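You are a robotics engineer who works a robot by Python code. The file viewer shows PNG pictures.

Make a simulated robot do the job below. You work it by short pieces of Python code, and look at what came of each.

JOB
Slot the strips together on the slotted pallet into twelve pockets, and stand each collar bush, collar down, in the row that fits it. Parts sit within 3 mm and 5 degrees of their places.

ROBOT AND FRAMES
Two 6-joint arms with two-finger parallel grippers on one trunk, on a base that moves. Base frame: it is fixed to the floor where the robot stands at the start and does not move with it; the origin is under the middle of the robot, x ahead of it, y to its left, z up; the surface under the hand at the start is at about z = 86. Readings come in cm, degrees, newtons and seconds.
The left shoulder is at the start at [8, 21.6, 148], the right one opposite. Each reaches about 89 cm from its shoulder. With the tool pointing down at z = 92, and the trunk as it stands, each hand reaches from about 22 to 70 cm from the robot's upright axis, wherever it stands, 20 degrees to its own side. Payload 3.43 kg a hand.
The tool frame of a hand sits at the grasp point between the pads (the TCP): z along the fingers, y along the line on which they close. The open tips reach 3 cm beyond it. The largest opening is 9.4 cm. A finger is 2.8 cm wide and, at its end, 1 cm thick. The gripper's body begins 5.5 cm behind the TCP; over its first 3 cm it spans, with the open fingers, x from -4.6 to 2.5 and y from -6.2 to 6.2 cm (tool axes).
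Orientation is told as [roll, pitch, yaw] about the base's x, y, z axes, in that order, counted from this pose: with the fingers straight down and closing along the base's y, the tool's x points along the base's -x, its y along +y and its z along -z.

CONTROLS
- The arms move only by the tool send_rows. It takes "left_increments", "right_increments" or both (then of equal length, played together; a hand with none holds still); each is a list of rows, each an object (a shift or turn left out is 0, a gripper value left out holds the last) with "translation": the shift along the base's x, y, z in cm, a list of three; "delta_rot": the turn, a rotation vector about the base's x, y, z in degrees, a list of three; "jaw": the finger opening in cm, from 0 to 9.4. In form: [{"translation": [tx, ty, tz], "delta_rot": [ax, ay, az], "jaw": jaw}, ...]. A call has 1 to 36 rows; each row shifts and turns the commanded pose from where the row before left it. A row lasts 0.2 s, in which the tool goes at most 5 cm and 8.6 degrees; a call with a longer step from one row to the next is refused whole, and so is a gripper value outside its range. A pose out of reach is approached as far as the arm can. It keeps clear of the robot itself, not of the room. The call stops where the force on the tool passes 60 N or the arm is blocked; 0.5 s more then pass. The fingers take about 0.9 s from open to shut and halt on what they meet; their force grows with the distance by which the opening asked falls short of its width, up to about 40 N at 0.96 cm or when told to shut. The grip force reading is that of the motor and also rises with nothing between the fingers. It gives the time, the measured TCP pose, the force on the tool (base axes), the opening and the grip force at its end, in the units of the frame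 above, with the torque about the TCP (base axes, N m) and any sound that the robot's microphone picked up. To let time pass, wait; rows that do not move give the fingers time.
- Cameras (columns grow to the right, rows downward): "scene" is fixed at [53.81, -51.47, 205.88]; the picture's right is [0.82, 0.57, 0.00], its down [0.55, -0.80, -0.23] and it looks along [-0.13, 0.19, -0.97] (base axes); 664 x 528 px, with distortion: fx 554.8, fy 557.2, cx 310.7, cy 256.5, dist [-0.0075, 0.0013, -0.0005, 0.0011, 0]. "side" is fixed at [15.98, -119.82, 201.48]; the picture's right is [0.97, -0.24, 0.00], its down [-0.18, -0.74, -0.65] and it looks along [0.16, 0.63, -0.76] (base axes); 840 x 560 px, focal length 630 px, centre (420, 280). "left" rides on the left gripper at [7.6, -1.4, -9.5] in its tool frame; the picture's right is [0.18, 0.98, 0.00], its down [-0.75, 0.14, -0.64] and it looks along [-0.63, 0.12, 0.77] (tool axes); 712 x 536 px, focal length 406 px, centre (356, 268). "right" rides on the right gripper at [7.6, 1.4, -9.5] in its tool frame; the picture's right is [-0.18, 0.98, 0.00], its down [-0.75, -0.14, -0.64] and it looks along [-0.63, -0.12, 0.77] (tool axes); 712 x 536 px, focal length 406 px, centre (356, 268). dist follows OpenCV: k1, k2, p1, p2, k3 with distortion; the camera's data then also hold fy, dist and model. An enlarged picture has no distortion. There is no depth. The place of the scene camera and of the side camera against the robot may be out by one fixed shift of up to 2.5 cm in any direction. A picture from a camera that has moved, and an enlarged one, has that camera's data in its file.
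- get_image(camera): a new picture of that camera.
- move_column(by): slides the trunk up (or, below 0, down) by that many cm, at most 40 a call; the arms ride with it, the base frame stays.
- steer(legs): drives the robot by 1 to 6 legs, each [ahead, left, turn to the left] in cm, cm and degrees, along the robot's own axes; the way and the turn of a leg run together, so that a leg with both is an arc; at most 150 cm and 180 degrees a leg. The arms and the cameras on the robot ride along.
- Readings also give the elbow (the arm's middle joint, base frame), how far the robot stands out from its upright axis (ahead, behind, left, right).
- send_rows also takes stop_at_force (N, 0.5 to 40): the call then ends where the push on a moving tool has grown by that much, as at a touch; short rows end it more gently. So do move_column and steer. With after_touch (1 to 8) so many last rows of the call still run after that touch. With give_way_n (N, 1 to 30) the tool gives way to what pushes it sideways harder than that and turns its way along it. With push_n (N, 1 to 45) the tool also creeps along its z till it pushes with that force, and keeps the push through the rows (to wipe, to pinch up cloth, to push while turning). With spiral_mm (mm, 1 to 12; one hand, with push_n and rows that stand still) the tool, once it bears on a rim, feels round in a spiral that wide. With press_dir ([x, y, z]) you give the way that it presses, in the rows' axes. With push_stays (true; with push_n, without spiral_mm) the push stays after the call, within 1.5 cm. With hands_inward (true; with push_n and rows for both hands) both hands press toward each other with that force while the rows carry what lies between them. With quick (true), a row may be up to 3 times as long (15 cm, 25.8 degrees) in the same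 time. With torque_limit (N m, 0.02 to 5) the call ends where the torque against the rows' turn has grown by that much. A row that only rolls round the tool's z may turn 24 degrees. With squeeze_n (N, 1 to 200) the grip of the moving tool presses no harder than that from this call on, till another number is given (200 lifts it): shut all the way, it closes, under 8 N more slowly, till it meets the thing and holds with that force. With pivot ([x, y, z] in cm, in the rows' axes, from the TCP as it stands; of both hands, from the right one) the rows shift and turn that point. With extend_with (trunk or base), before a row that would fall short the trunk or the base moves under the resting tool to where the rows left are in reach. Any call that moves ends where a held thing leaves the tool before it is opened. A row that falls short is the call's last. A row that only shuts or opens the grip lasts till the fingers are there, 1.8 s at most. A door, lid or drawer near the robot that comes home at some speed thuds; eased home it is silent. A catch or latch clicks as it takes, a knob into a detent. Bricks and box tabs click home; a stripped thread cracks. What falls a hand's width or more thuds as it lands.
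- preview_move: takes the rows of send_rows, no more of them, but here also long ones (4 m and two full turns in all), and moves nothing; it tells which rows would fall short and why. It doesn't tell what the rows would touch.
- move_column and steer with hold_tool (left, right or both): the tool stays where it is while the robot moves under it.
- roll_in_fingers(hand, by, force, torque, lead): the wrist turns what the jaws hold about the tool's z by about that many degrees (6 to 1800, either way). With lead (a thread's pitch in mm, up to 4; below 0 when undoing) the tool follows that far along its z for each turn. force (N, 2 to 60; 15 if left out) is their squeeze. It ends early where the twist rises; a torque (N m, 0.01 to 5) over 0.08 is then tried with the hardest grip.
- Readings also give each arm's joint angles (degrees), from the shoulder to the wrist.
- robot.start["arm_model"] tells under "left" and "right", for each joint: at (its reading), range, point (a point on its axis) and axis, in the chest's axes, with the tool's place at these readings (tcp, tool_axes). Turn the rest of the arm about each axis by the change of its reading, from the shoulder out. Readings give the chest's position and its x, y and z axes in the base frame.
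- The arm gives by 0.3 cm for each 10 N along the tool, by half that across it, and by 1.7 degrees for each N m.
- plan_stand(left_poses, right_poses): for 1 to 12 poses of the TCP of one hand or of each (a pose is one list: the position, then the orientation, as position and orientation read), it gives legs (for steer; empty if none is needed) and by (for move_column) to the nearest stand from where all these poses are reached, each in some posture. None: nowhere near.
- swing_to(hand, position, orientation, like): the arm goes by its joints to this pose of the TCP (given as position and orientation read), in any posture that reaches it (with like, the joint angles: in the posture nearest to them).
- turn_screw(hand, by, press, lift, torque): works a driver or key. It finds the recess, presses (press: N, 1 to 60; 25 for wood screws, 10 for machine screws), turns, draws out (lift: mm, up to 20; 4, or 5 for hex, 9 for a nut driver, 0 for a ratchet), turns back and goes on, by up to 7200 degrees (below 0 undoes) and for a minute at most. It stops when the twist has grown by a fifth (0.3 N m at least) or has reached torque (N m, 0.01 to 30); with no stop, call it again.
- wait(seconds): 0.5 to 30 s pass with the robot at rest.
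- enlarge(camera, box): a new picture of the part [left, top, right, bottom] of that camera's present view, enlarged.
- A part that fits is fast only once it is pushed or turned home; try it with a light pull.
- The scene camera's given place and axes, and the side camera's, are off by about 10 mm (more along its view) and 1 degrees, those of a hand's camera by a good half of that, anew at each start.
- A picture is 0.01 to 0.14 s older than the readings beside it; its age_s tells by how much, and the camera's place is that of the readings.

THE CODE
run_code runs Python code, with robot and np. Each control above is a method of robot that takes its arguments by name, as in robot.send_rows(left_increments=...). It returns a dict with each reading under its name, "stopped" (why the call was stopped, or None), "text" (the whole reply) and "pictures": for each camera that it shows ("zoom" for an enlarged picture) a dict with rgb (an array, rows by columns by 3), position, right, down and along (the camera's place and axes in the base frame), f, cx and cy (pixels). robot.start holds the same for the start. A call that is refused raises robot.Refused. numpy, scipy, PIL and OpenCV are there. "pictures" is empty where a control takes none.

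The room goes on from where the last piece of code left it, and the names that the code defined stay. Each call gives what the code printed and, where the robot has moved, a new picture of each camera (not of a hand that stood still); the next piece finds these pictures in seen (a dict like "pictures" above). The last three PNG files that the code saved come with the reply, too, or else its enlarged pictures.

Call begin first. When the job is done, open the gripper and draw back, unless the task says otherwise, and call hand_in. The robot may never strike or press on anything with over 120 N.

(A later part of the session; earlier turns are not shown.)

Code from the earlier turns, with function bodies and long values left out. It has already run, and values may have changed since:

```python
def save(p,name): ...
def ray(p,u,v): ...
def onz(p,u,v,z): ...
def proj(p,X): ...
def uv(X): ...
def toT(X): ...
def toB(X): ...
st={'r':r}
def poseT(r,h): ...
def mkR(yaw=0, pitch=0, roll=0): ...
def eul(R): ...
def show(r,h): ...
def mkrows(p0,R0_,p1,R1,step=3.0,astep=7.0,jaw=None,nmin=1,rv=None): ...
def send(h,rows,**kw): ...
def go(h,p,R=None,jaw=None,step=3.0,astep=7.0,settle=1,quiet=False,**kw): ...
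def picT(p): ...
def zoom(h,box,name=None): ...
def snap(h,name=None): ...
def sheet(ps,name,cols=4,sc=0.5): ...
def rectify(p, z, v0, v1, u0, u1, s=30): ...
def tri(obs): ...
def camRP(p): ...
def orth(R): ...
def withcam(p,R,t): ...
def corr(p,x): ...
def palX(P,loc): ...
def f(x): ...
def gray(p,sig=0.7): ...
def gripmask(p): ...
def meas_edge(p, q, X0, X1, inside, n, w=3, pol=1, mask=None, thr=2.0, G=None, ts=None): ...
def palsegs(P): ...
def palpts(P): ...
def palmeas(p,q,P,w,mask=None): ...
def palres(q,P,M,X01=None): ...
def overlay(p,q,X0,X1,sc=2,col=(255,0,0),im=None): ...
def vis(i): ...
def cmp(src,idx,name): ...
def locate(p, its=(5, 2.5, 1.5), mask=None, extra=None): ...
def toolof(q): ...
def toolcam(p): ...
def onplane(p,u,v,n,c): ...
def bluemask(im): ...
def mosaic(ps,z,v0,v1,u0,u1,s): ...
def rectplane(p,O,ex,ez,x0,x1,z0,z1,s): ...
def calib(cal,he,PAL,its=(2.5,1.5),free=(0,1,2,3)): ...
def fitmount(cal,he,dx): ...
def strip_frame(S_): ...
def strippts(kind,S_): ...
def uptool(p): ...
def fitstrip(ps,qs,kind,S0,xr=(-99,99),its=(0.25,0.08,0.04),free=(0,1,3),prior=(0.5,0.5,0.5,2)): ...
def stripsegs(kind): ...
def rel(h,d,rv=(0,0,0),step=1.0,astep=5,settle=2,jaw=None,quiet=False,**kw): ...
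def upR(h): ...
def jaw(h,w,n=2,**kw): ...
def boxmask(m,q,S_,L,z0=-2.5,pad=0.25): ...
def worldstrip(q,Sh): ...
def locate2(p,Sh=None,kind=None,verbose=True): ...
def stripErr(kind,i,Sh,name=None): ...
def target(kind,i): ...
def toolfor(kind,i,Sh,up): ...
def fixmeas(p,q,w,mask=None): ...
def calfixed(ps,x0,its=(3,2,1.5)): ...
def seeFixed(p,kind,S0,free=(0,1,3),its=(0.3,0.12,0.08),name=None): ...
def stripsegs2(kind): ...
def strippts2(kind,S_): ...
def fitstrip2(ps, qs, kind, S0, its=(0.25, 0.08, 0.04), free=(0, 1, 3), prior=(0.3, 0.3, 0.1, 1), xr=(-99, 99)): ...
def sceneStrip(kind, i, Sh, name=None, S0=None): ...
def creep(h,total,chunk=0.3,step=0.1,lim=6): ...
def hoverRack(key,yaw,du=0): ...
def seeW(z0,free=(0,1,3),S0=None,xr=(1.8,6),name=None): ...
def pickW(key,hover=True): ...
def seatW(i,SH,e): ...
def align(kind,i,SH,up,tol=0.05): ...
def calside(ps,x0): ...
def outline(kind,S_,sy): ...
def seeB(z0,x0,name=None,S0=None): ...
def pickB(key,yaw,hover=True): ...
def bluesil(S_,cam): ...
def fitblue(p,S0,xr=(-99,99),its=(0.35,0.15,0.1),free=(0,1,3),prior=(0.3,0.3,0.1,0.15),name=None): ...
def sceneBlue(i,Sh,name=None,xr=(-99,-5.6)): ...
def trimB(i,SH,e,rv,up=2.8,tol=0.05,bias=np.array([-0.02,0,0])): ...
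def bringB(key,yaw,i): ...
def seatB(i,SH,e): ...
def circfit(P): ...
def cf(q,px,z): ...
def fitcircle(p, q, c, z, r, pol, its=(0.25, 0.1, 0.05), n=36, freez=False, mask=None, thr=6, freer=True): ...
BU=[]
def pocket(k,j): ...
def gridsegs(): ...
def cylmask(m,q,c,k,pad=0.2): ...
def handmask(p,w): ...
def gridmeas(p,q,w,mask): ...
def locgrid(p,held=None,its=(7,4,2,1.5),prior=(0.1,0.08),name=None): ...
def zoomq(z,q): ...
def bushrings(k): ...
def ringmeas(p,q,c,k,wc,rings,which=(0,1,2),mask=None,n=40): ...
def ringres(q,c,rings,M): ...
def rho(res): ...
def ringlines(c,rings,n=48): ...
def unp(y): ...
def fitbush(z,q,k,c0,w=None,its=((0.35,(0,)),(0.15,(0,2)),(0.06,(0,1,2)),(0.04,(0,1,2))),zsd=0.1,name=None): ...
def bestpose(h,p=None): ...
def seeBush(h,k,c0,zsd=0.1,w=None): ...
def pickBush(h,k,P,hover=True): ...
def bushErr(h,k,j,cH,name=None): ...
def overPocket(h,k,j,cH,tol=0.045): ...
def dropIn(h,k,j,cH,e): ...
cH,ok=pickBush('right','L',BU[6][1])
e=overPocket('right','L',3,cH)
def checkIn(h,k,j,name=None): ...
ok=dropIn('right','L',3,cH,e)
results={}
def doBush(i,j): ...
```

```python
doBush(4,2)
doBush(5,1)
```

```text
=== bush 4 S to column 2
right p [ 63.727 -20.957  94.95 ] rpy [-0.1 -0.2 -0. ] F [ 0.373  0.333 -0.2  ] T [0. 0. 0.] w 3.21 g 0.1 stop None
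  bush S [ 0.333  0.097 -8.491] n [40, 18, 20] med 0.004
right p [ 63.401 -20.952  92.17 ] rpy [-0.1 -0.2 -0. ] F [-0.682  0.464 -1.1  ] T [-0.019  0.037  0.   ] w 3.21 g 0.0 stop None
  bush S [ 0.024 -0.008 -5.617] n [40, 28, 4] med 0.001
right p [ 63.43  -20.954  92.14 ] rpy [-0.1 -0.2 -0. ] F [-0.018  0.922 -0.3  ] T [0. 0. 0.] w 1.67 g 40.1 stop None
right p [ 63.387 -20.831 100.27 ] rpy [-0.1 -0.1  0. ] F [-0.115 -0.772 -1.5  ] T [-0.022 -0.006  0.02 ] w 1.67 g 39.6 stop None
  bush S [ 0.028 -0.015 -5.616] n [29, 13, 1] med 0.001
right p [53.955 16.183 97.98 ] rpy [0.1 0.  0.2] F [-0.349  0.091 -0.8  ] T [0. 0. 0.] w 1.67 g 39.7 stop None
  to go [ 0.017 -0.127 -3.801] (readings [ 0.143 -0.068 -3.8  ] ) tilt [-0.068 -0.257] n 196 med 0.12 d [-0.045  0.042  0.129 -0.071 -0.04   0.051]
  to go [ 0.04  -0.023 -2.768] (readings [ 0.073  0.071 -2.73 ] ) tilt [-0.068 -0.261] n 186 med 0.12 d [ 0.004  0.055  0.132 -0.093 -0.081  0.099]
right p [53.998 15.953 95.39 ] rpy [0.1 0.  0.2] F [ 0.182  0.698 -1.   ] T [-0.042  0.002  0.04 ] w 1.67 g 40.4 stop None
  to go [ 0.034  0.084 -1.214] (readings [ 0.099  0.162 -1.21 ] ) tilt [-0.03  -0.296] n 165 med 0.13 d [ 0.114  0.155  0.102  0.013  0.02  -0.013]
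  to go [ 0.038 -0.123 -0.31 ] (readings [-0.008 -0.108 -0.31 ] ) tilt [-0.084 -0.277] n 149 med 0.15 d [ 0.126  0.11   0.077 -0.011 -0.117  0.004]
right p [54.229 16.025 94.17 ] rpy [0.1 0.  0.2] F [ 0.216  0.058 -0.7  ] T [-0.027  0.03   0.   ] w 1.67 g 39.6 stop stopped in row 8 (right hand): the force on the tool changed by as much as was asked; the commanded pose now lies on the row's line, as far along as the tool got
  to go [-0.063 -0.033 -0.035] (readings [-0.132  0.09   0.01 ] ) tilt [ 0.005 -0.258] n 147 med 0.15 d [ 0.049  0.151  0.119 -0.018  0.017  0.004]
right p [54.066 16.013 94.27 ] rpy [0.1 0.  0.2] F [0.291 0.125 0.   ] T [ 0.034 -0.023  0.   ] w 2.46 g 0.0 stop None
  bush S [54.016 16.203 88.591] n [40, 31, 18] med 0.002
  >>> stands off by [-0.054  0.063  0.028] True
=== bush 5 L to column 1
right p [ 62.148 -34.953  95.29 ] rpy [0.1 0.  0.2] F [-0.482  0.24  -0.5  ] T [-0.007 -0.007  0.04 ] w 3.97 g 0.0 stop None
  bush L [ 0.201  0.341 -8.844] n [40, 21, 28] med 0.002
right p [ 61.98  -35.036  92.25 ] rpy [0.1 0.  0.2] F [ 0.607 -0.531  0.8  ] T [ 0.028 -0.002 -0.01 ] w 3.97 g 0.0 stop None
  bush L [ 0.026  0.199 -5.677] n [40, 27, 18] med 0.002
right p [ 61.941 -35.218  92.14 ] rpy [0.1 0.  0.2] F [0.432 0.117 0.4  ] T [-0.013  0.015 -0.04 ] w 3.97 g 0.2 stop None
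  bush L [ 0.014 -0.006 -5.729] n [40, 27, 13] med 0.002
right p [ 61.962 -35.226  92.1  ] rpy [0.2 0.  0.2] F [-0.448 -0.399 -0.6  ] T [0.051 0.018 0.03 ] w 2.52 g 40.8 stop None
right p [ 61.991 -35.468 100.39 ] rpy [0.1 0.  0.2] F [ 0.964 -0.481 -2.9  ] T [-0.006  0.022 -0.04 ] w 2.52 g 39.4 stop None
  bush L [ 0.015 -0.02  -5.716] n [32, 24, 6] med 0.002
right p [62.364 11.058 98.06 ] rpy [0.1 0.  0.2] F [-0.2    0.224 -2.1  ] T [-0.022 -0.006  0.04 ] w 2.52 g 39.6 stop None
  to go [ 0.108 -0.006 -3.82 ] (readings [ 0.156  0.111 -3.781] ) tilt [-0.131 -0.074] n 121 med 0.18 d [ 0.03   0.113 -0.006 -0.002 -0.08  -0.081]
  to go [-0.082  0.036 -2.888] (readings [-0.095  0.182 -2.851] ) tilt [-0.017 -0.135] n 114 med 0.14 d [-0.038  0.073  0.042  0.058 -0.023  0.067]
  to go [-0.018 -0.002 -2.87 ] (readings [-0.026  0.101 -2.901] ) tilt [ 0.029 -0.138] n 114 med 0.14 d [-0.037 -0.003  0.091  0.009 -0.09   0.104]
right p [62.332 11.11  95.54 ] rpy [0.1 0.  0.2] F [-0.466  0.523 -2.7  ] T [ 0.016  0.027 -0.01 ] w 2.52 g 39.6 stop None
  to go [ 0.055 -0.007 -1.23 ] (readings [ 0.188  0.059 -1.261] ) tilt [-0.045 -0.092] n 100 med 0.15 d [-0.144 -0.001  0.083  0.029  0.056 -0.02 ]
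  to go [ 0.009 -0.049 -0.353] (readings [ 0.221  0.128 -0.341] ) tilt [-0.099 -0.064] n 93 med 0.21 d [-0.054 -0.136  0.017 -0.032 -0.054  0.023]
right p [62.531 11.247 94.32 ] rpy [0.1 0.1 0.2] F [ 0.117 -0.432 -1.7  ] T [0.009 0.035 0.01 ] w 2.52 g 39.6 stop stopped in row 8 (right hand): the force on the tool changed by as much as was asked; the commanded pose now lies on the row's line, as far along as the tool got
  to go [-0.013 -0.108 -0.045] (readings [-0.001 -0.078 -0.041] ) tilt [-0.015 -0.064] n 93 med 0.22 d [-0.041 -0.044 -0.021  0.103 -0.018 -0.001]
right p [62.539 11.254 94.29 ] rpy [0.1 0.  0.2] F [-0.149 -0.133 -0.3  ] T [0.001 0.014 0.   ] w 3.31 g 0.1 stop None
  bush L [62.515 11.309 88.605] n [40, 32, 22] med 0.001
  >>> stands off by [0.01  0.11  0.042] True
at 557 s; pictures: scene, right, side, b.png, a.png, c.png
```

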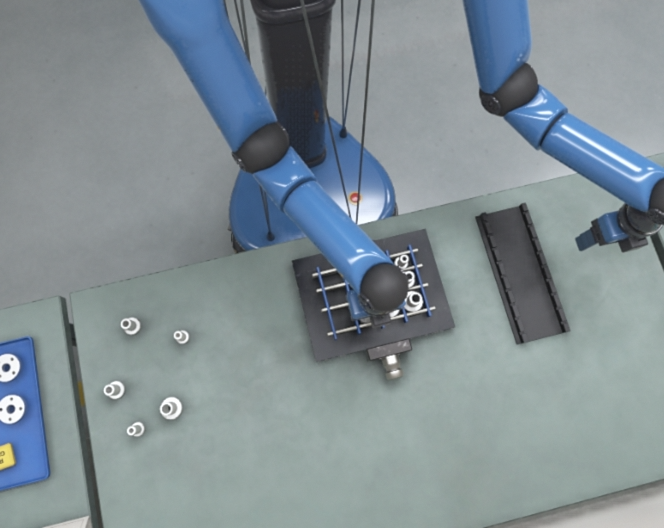

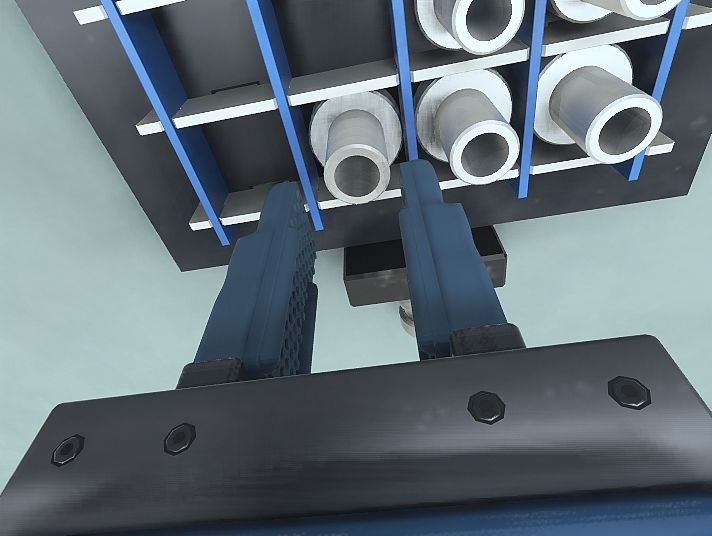

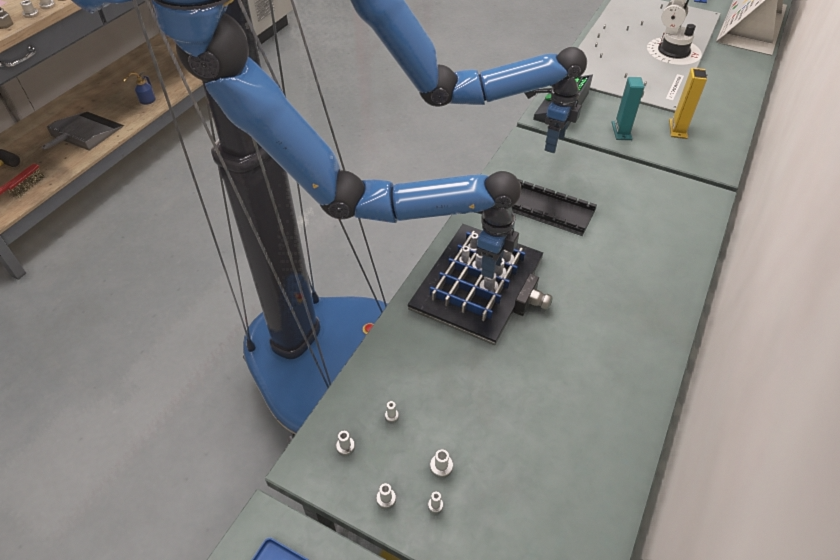

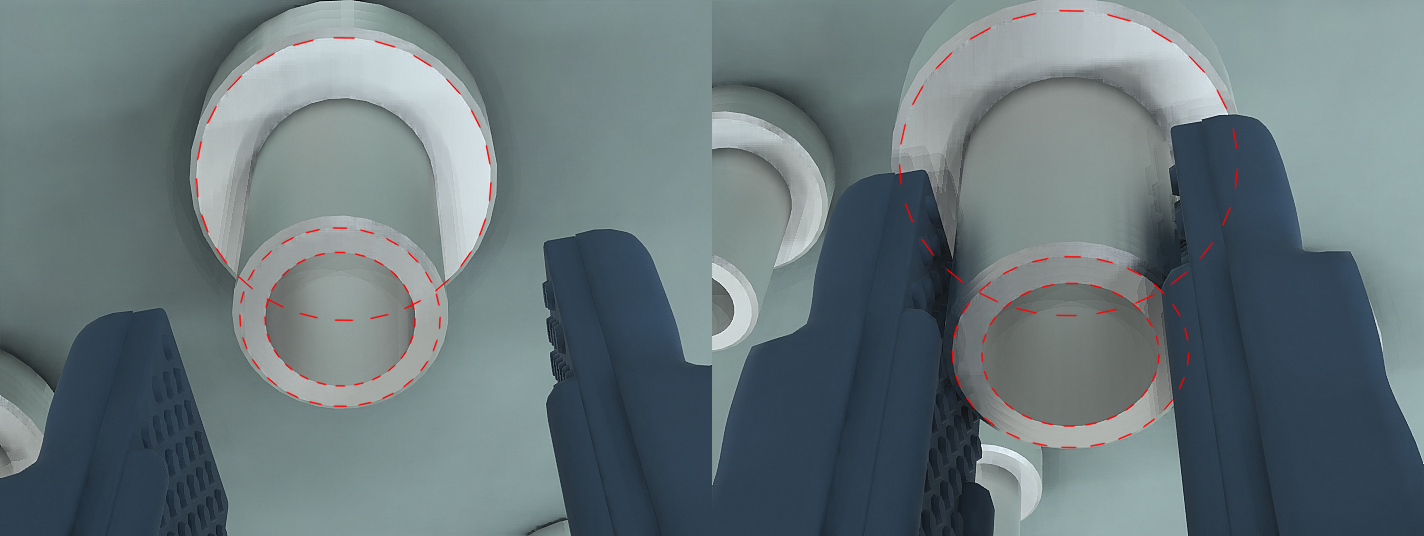

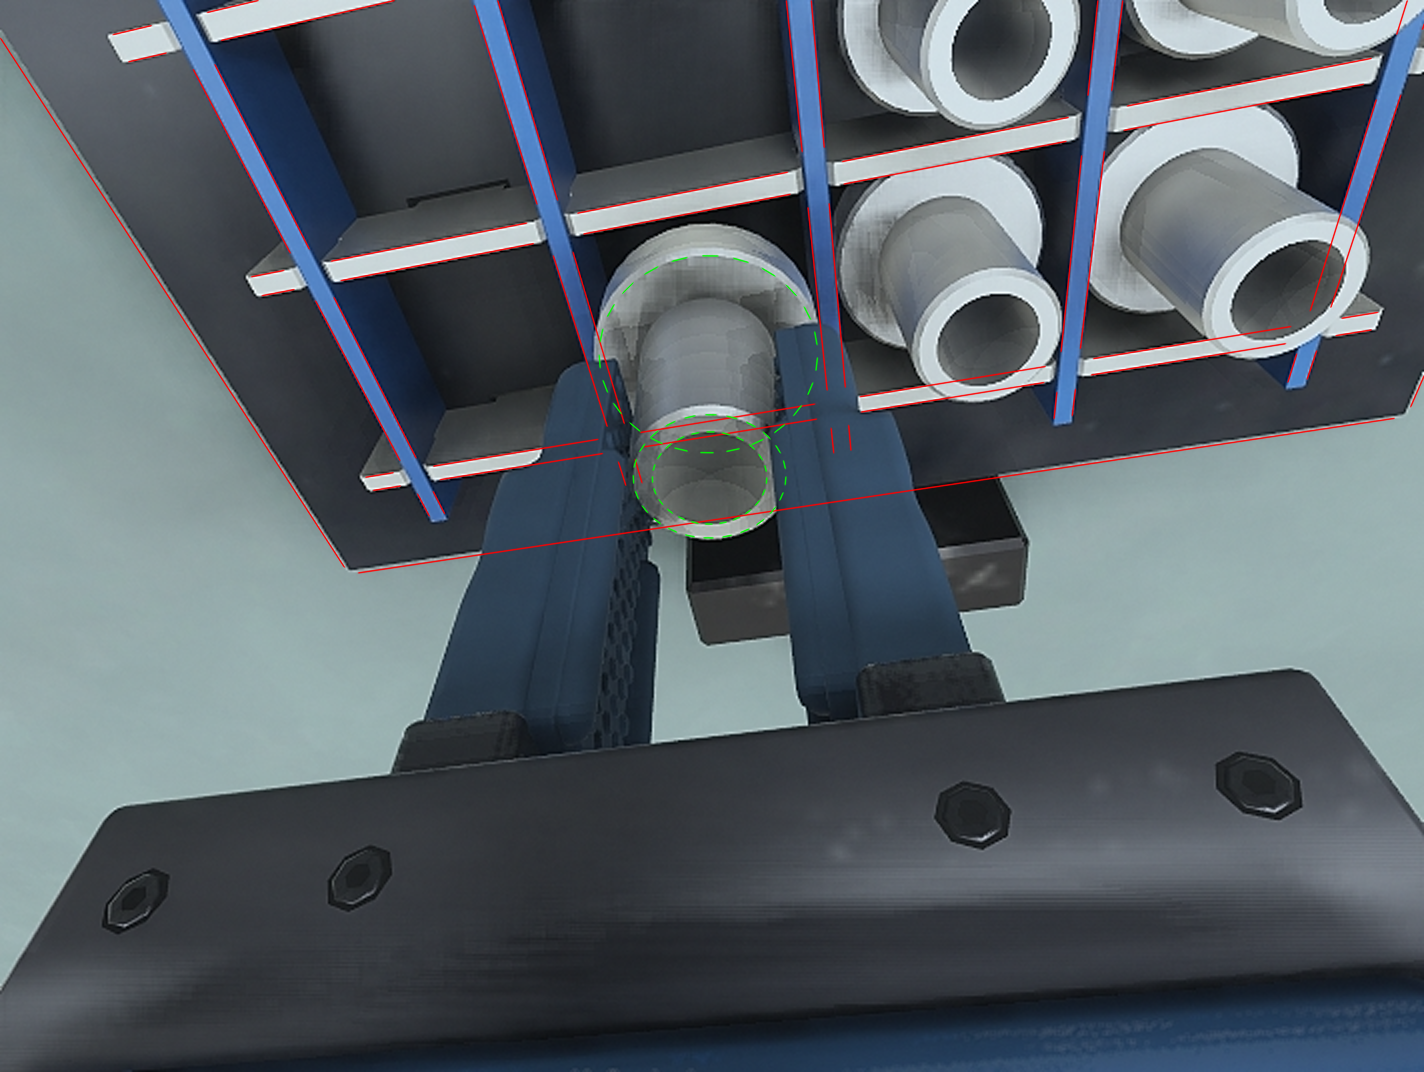

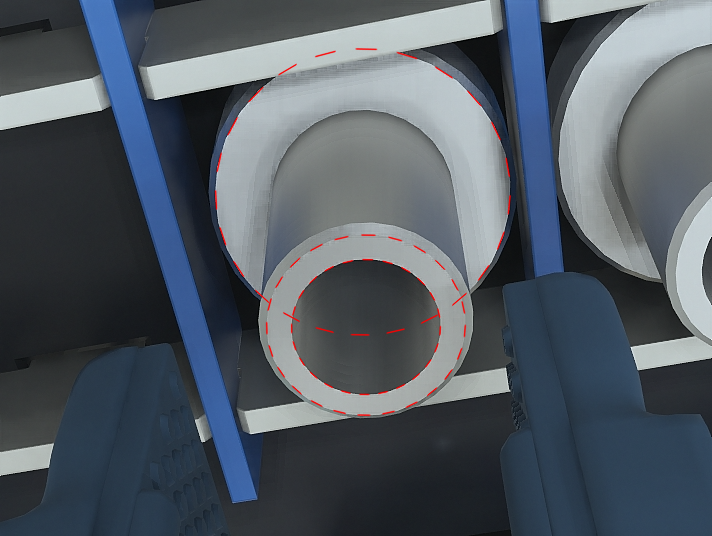

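```python
doBush(3,1)
doBush(2,1)
```

```text
=== bush 3 M to column 1
right p [ 53.701 -37.243  95.18 ] rpy [0.1 0.1 0.1] F [-0.764  0.257 -0.1  ] T [-0.014  0.001  0.   ] w 3.61 g 0.1 stop None
  bush M [ 0.29   0.209 -8.734] n [40, 20, 25] med 0.002
right p [ 53.346 -37.25   92.09 ] rpy [0.1 0.1 0.1] F [ 0.415 -0.166 -0.3  ] T [-0.029 -0.012  0.   ] w 3.61 g 0.1 stop None
  bush M [-0.001  0.111 -5.696] n [40, 35, 9] med 0.002
right p [ 53.374 -37.252  92.07 ] rpy [0.1 0.1 0.1] F [ 0.   0.  -0.2] T [ 0.028 -0.002  0.01 ] w 2.1 g 39.8 stop None
right p [ 53.364 -37.436 100.26 ] rpy [0.1 0.1 0.1] F [-1.287 -0.209 -1.8  ] T [ 0.007  0.007 -0.04 ] w 2.1 g 39.9 stop None
  bush M [-0.004 -0.023 -5.702] n [30, 23, 4] med 0.002
right p [57.716 11.27  98.26 ] rpy [0.1 0.1 0.1] F [-1.18   0.422 -0.9  ] T [0.007 0.007 0.   ] w 2.1 g 40.3 stop None
  to go [ 0.111 -0.122 -3.975] (readings [ 0.195 -0.136 -3.994] ) tilt [-0.044 -0.106] n 154 med 0.12 d [-0.141 -0.051  0.077 -0.01  -0.005  0.03 ]
  to go [ 0.042  0.082 -2.678] (readings [ 0.012  0.25  -2.584] ) tilt [-0.018 -0.074] n 140 med 0.13 d [-0.137  0.009  0.061 -0.058  0.004 -0.089]
  to go [ 0.038  0.007 -2.766] (readings [ 0.127  0.045 -2.724] ) tilt [-0.056 -0.101] n 144 med 0.14 d [-0.087 -0.018  0.048  0.025 -0.126  0.1  ]
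right p [57.805 11.095 95.44 ] rpy [0.1 0.1 0.1] F [-0.159  0.93  -1.7  ] T [-0.007 -0.007  0.   ] w 2.1 g 40.1 stop None
  to go [ 0.047 -0.041 -1.116] (readings [ 0.106  0.039 -1.174] ) tilt [-0.058 -0.093] n 122 med 0.12 d [-0.073 -0.072  0.045  0.099 -0.112 -0.071]
  to go [ 0.011 -0.024 -0.429] (readings [ 0.087 -0.045 -0.294] ) tilt [-0.068 -0.041] n 119 med 0.14 d [-0.094 -0.069  0.058  0.015 -0.12   0.039]
right p [57.793 11.003 94.27 ] rpy [0.1 0.1 0.1] F [ 0.316 -0.656 -1.   ] T [-0.022 -0.006  0.03 ] w 2.1 g 39.5 stop stopped in row 8 (right hand): the force on the tool changed by as much as was asked; the commanded pose now lies on the row's line, as far along as the tool got
  to go [ 0.035 -0.015 -0.058] (readings [ 0.118  0.131 -0.004] ) tilt [-0.004 -0.   ] n 114 med 0.22 d [-0.133 -0.109  0.022  0.157 -0.018 -0.052]
right p [57.793 11.003 94.25 ] rpy [0.1 0.1 0.1] F [-0.415  0.166  0.1  ] T [-0.008 -0.021  0.   ] w 2.9 g 0.1 stop None
  bush M [57.859 11.16  88.6  ] n [40, 34, 20] med 0.001
  >>> stands off by [-0.046 -0.007  0.037] True
=== bush 2 S to column 1
right p [ 58.367 -27.192  95.08 ] rpy [-0.3 -0.2  0.3] F [ 0.498  0.042 -1.1  ] T [-0.028  0.002  0.   ] w 3.18 g 0.1 stop None
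  bush S [ 0.202  0.169 -8.673] n [38, 24, 15] med 0.003
right p [ 58.055 -27.443  92.29 ] rpy [-0.3 -0.2  0.3] F [ 0.365  0.191 -0.4  ] T [-0.029 -0.012  0.01 ] w 3.18 g 0.0 stop None
  bush S [-0.008 -0.06  -5.788] n [40, 29, 7] med 0.002
right p [ 58.083 -27.445  92.27 ] rpy [-0.3 -0.2  0.3] F [0.365 0.191 1.1  ] T [0.036 0.005 0.   ] w 1.7 g 40.0 stop None
right p [ 58.388 -27.562 100.38 ] rpy [-0.3 -0.2  0.3] F [ 0.141 -0.008 -0.3  ] T [0.001 0.014 0.05 ] w 1.7 g 39.9 stop None
  bush S [-0.01  -0.012 -5.785] n [27, 20, 0] med 0.001
right p [53.993 10.939 98.21 ] rpy [0.1 0.2 0.3] F [-0.034  0.639 -1.7  ] T [ 0.007  0.007 -0.03 ] w 1.7 g 40.4 stop None
  to go [ 0.047  0.049 -3.844] (readings [ 0.123  0.178 -3.861] ) tilt [ 0.091 -0.067] n 144 med 0.18 d [-0.076  0.011  0.089  0.061 -0.008  0.002]
  to go [ 0.058  0.1   -2.805] (readings [ 0.189  0.089 -2.831] ) tilt [ 0.058 -0.092] n 132 med 0.18 d [-0.05  -0.028 -0.017  0.003 -0.059  0.067]
  to go [-0.008  0.03  -2.806] (readings [ 0.022  0.155 -2.781] ) tilt [ 0.079 -0.1  ] n 135 med 0.18 d [-0.072 -0.086  0.062 -0.013 -0.019  0.097]
right p [54.07  11.168 95.65 ] rpy [0.1 0.2 0.3] F [ 0.73   0.383 -1.4  ] T [0.01  0.049 0.   ] w 1.7 g 39.4 stop None
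  to go [-0.006 -0.015 -1.31 ] (readings [ 0.046 -0.051 -1.301] ) tilt [ 0.003 -0.077] n 107 med 0.19 d [-0.062 -0.065  0.053 -0.016  0.025  0.05 ]
  to go [-0.068 -0.038 -0.368] (readings [-0.021  0.023 -0.361] ) tilt [ 0.009 -0.067] n 79 med 0.18 d [-0.175 -0.096  0.039 -0.003  0.07  -0.041]
right p [54.021 11.178 94.39 ] rpy [0.1 0.2 0.3] F [ 0.39   0.615 -1.2  ] T [-0.008 -0.021  0.02 ] w 1.7 g 40.4 stop stopped in row 8 (right hand): the force on the tool changed by as much as was asked; the commanded pose now lies on the row's line, as far along as the tool got
  to go [-0.031 -0.006 -0.026] (readings [ 0.095 -0.061 -0.041] ) tilt [ 0.146 -0.036] n 81 med 0.16 d [-0.112 -0.025  0.027  0.031 -0.046  0.025]
right p [54.021 11.178 94.37 ] rpy [0.1 0.2 0.3] F [ 0.2   -0.224  0.3  ] T [-0.012  0.043  0.   ] w 2.49 g 0.1 stop None
  bush S [54.082 11.146 88.592] n [40, 18, 17] med 0.001
  >>> stands off by [-0.023  0.007  0.028] True
at 615 s; pictures: scene, right, side, b.png, a.png, c.png
```

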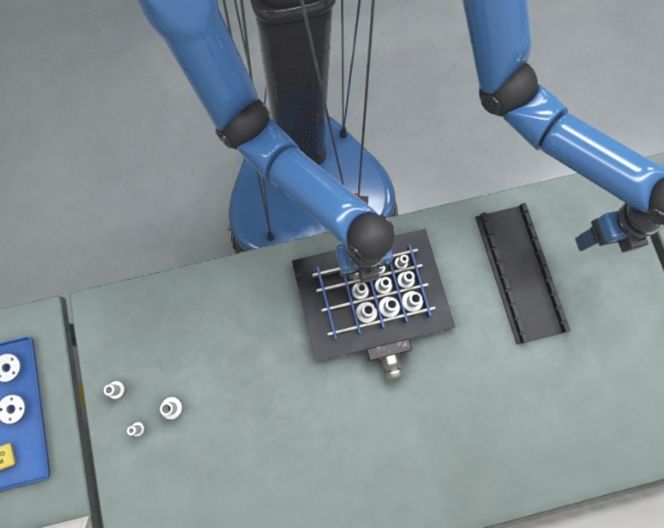

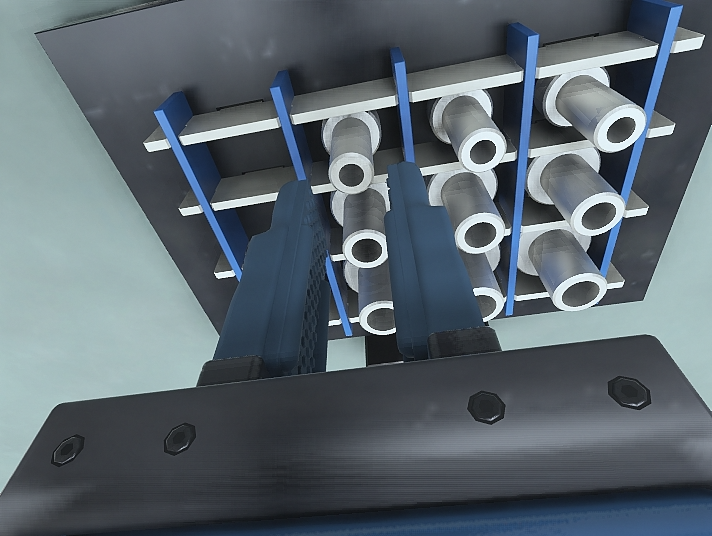

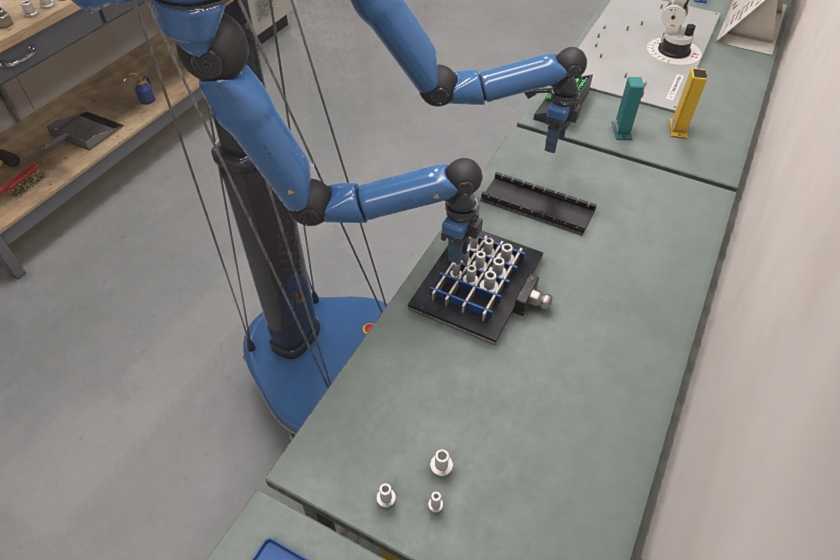

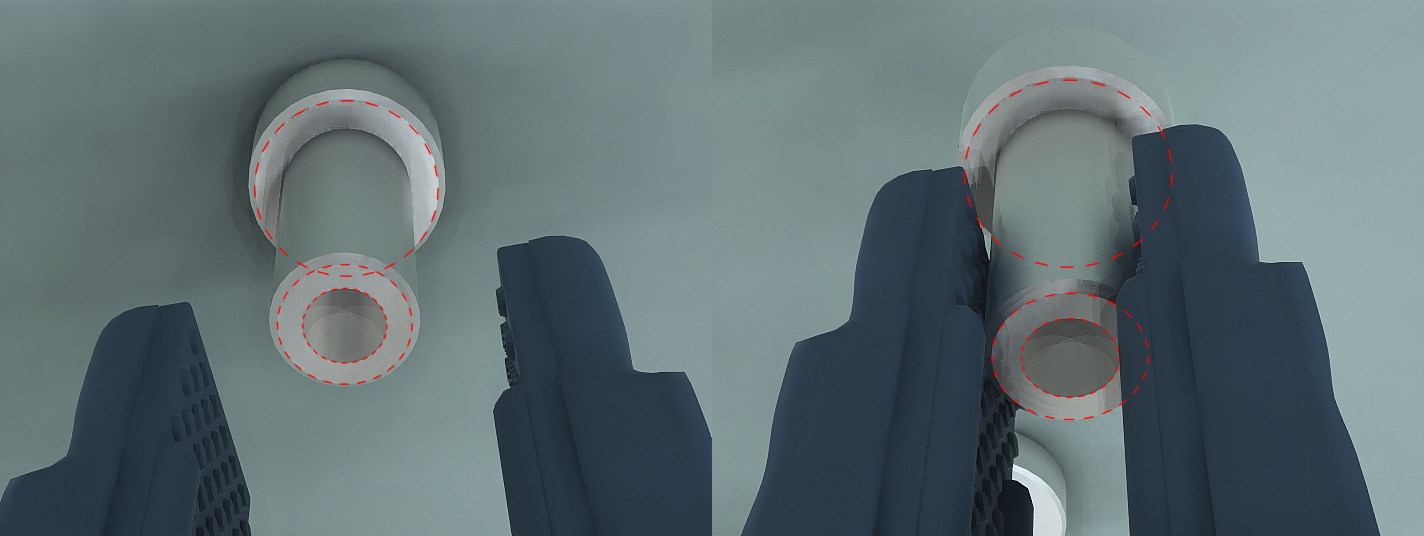

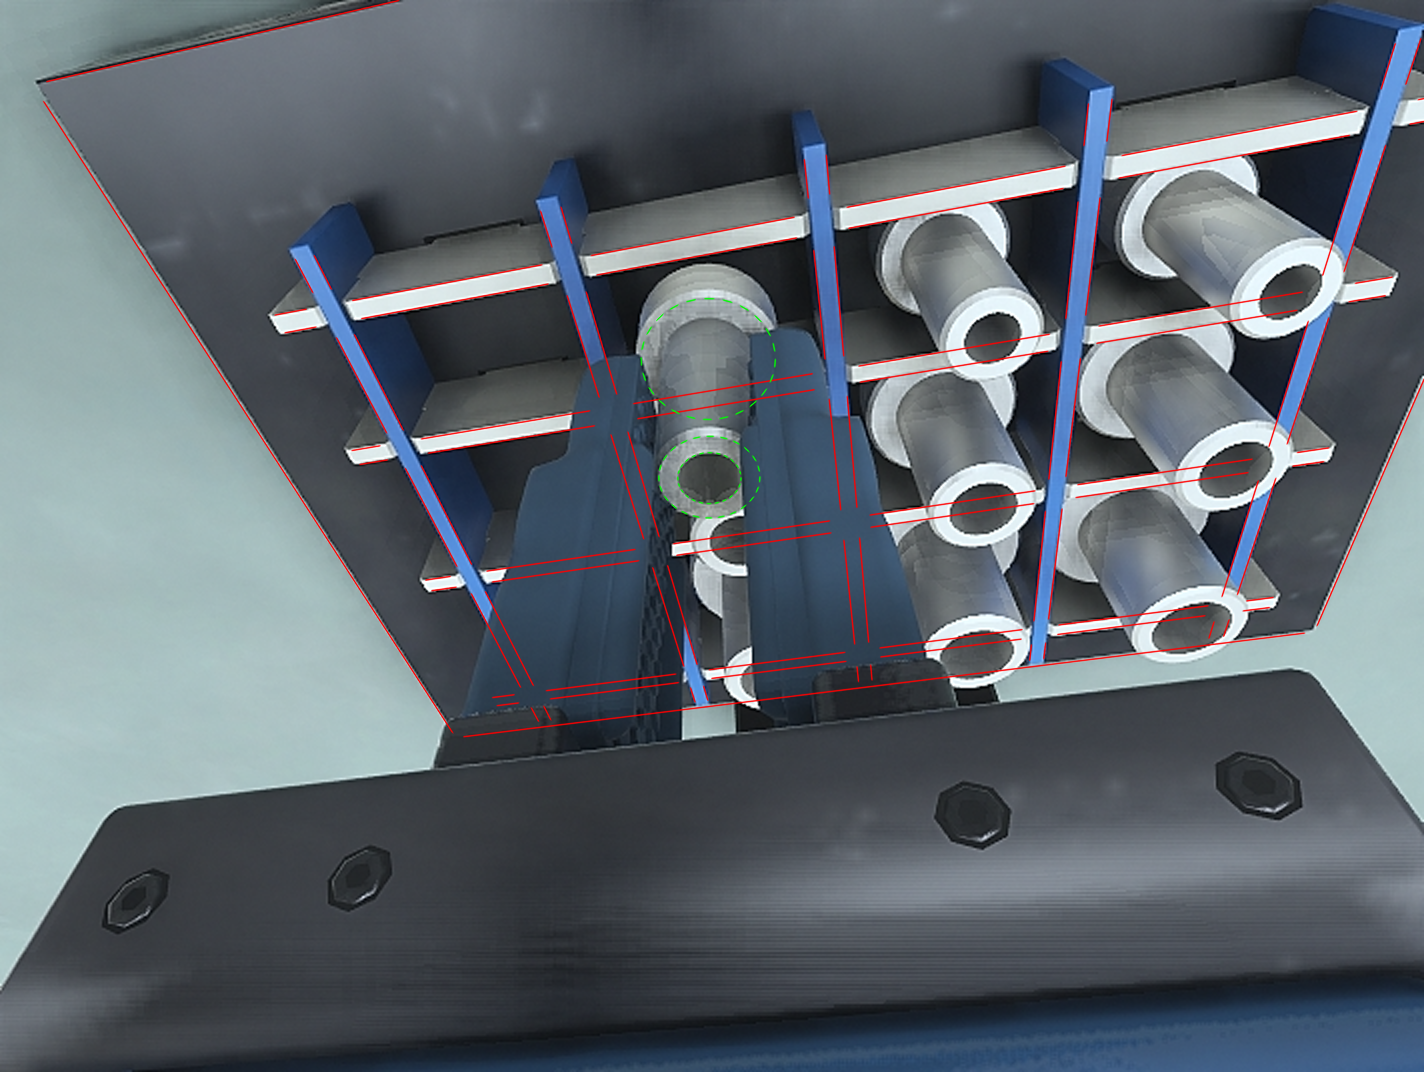

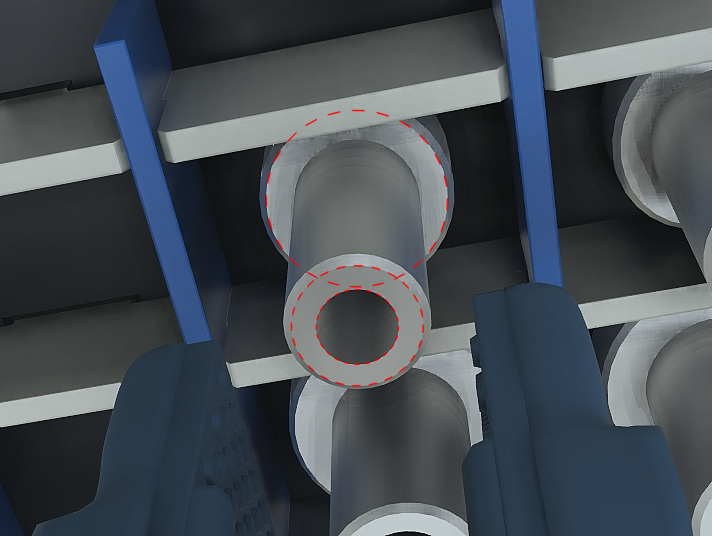

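```python
r=rel('right',[0,0,2.3],settle=1)
r=robot.steer(legs=[[3,-17,0]]); st['r']=r; show(r,'right'); show(r,'left'); print(r['robot x, y, heading'],r['stopped'])
r=go('right',[56,6,100.3],mkR(0),settle=3)
p=snap('right'); q=locgrid(p,prior=(0.3,0.3),name='a.png'); print(q['n'],q['med'],q['d'],toolof(q)[0]-p['tcp'][0])
```

```text
right p [ 54.156  11.071 100.73 ] rpy [0.1 0.2 0.3] F [-0.557  0.174 -0.2  ] T [-0.048  0.024 -0.01 ] w 2.49 g 0.0 stop None
right p [ 56.902  -5.42  100.78 ] rpy [0.  0.1 0.3] F [ 1.495  0.126 -0.5  ] T [ 0.014 -0.001  0.   ] w 2.49 g 0.0 stop None
left p [ 62.961  41.31  100.78 ] rpy [-0.1  0.1 -0.1] F [-0.234  0.863 -0.6  ] T [-0.009 -0.035 -0.01 ] w 6.0 g 0.0 stop None
[5.46, -12.32, -41.9] None
right p [ 55.82    5.536 100.23 ] rpy [0.1 0.2 0.1] F [0.224 0.2   0.6  ] T [ 0.014 -0.001 -0.04 ] w 2.49 g 0.0 stop None
129 0.1535193591072723 [-0.073 -0.278 -0.039  0.092  0.101  0.05 ] [0.185 0.117 0.167]
at 620 s; pictures: scene, right, left, side, a.png
```

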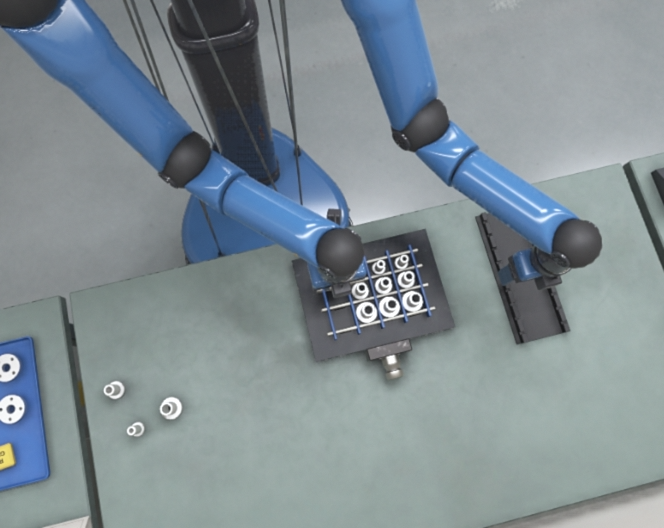

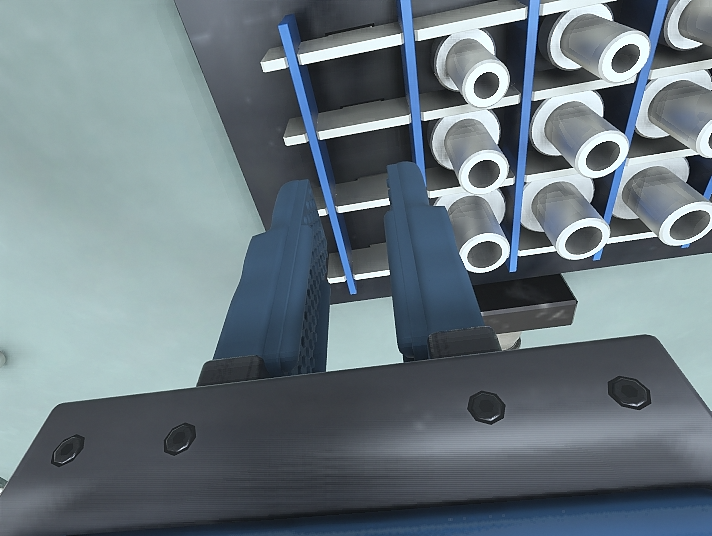

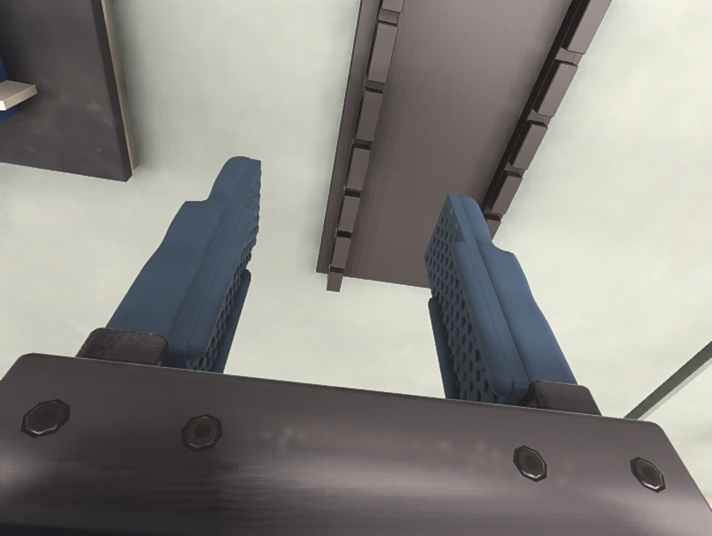

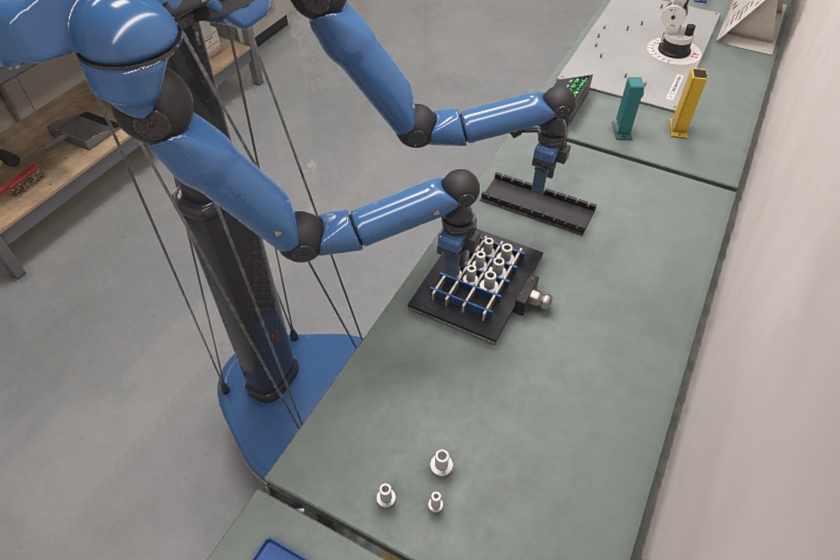

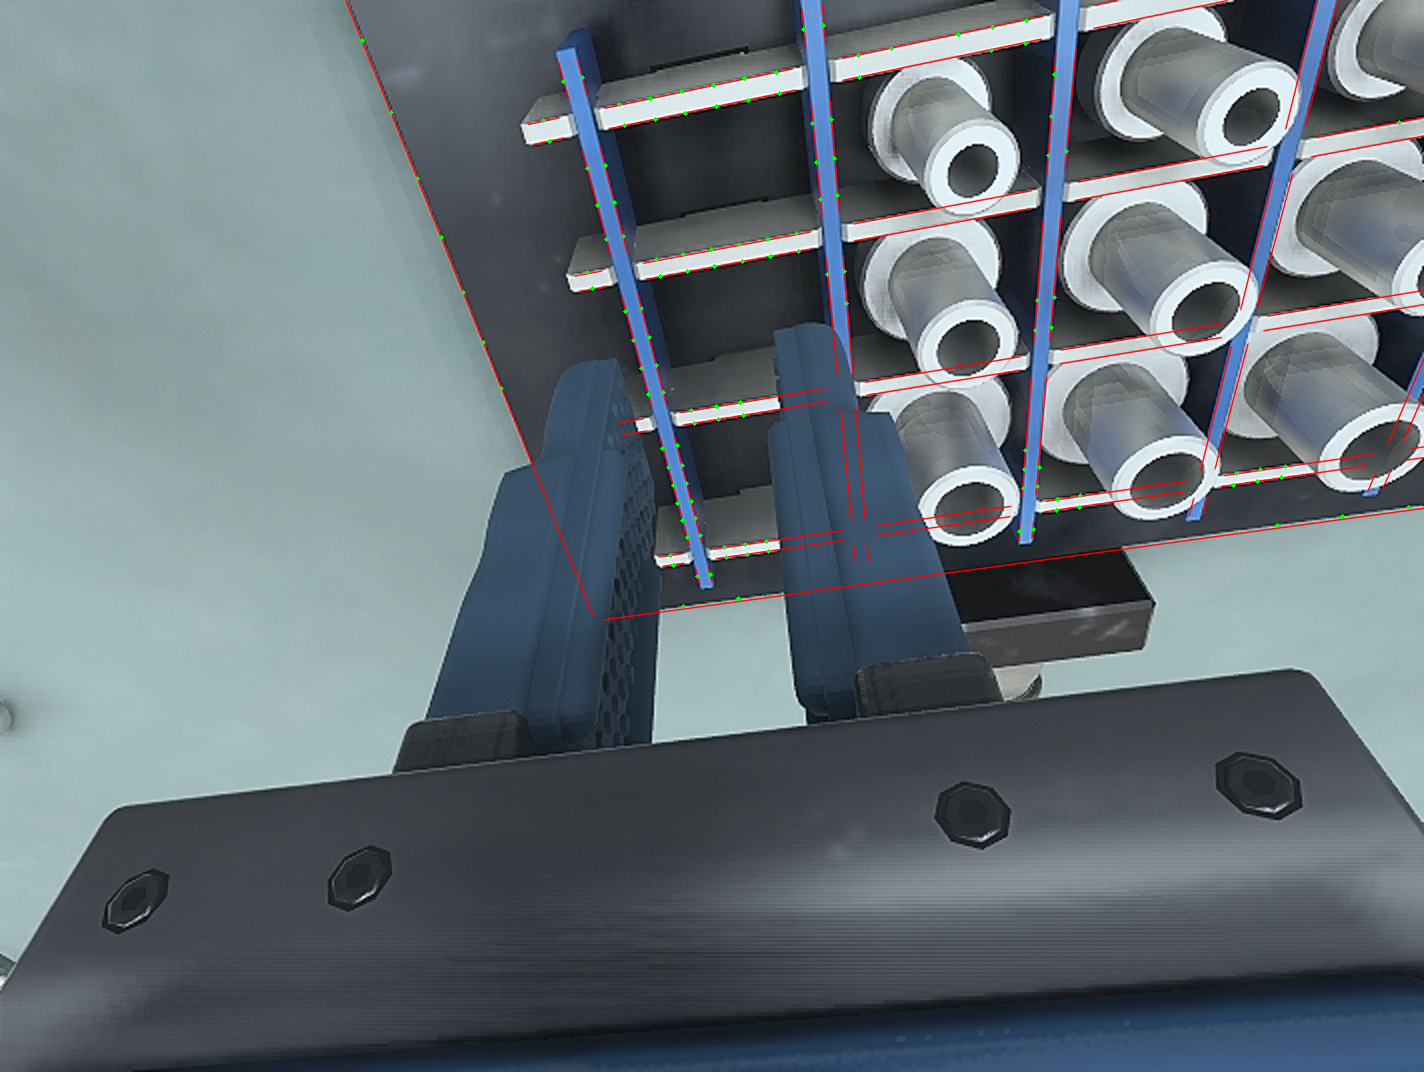

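```python
doBush(9,0)
```

```text
=== bush 9 L to column 0
right p [ 71.905 -32.059  95.19 ] rpy [ 0.2 -0.1 -0.3] F [ 0.605  0.673 -0.9  ] T [-0.007 -0.007 -0.01 ] w 3.99 g 0.1 stop None
  bush L [ 0.157  0.269 -8.72 ] n [40, 25, 27] med 0.005
right p [ 71.717 -32.254  92.18 ] rpy [ 0.2 -0.1 -0.3] F [ 0.058 -0.216  0.2  ] T [-0.012  0.029  0.01 ] w 3.99 g 0.0 stop None
  bush L [ 0.028 -0.012 -5.734] n [40, 26, 21] med 0.003
right p [ 71.752 -32.249  92.16 ] rpy [ 0.2 -0.1 -0.3] F [ 0.01  -1.063  0.2  ] T [ 0.007 -0.007  0.   ] w 2.5 g 39.9 stop None
right p [ 71.633 -32.235 100.3  ] rpy [ 0.2  0.  -0.3] F [ 0.157  0.274 -1.5  ] T [0.   0.   0.01] w 2.5 g 39.8 stop None
  bush L [ 0.053 -0.023 -5.725] n [33, 19, 11] med 0.002
right p [62.769  6.035 98.1  ] rpy [-0.3 -0.2  0.6] F [ 0.008  0.141 -2.3  ] T [ 0.028 -0.002  0.01 ] w 2.5 g 39.8 stop None
  to go [-0.296  0.08  -3.874] (readings [-0.195  0.172 -3.811] ) tilt [-0.148  0.287] n 66 med 0.13 d [-0.027 -0.056 -0.061  0.03   0.002  0.064]
  to go [-0.061 -0.048 -2.771] (readings [ 0.036  0.123 -2.711] ) tilt [-0.241  0.245] n 64 med 0.17 d [-0.016 -0.152 -0.015  0.13  -0.006  0.104]
  to go [ 0.002 -0.084 -2.757] (readings [ 0.098  0.084 -2.841] ) tilt [-0.231  0.281] n 62 med 0.15 d [-0.044 -0.128 -0.052  0.074  0.045  0.098]
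  to go [-0.009  0.003 -2.737] (readings [ 0.027  0.209 -2.751] ) tilt [-0.212  0.281] n 59 med 0.13 d [-0.063 -0.165 -0.018  0.114  0.121  0.068]
right p [62.45   6.032 95.51 ] rpy [-0.3 -0.2  0.6] F [-0.125  0.291 -2.1  ] T [-0.006  0.022  0.02 ] w 2.5 g 40.1 stop None
  to go [ 0.042  0.035 -1.202] (readings [ 0.124  0.175 -1.221] ) tilt [-0.141  0.409] n 49 med 0.17 d [-0.002 -0.22  -0.065  0.07   0.067  0.034]
  to go [-0.028 -0.021 -0.478] (readings [ 0.046  0.172 -0.561] ) tilt [-0.3    0.313] n 45 med 0.22 d [-0.049 -0.159  0.047  0.042  0.009  0.026]
right p [62.522  6.176 94.37 ] rpy [-0.3 -0.1  0.6] F [ 0.448  0.399 -1.1  ] T [ 0.005 -0.036  0.   ] w 2.5 g 40.2 stop stopped in row 9 (right hand): the force on the tool changed by as much as was asked; the commanded pose now lies on the row's line, as far along as the tool got
  to go [-0.017 -0.059 -0.04 ] (readings [ 0.062  0.031 -0.081] ) tilt [-0.057  0.243] n 42 med 0.26 d [-0.053 -0.096 -0.075  0.105  0.012  0.061]
right p [62.489  6.214 94.34 ] rpy [-0.3 -0.2  0.6] F [ 0.424 -0.024 -0.3  ] T [ 0.037  0.019 -0.02 ] w 3.32 g 0.1 stop None
  bush L [62.485  6.286 88.566] n [40, 30, 20] med 0.002
  >>> stands off by [-0.055  0.086  0.002] True
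at 650 s; pictures: scene, right, side, b.png, a.png, c.png
```

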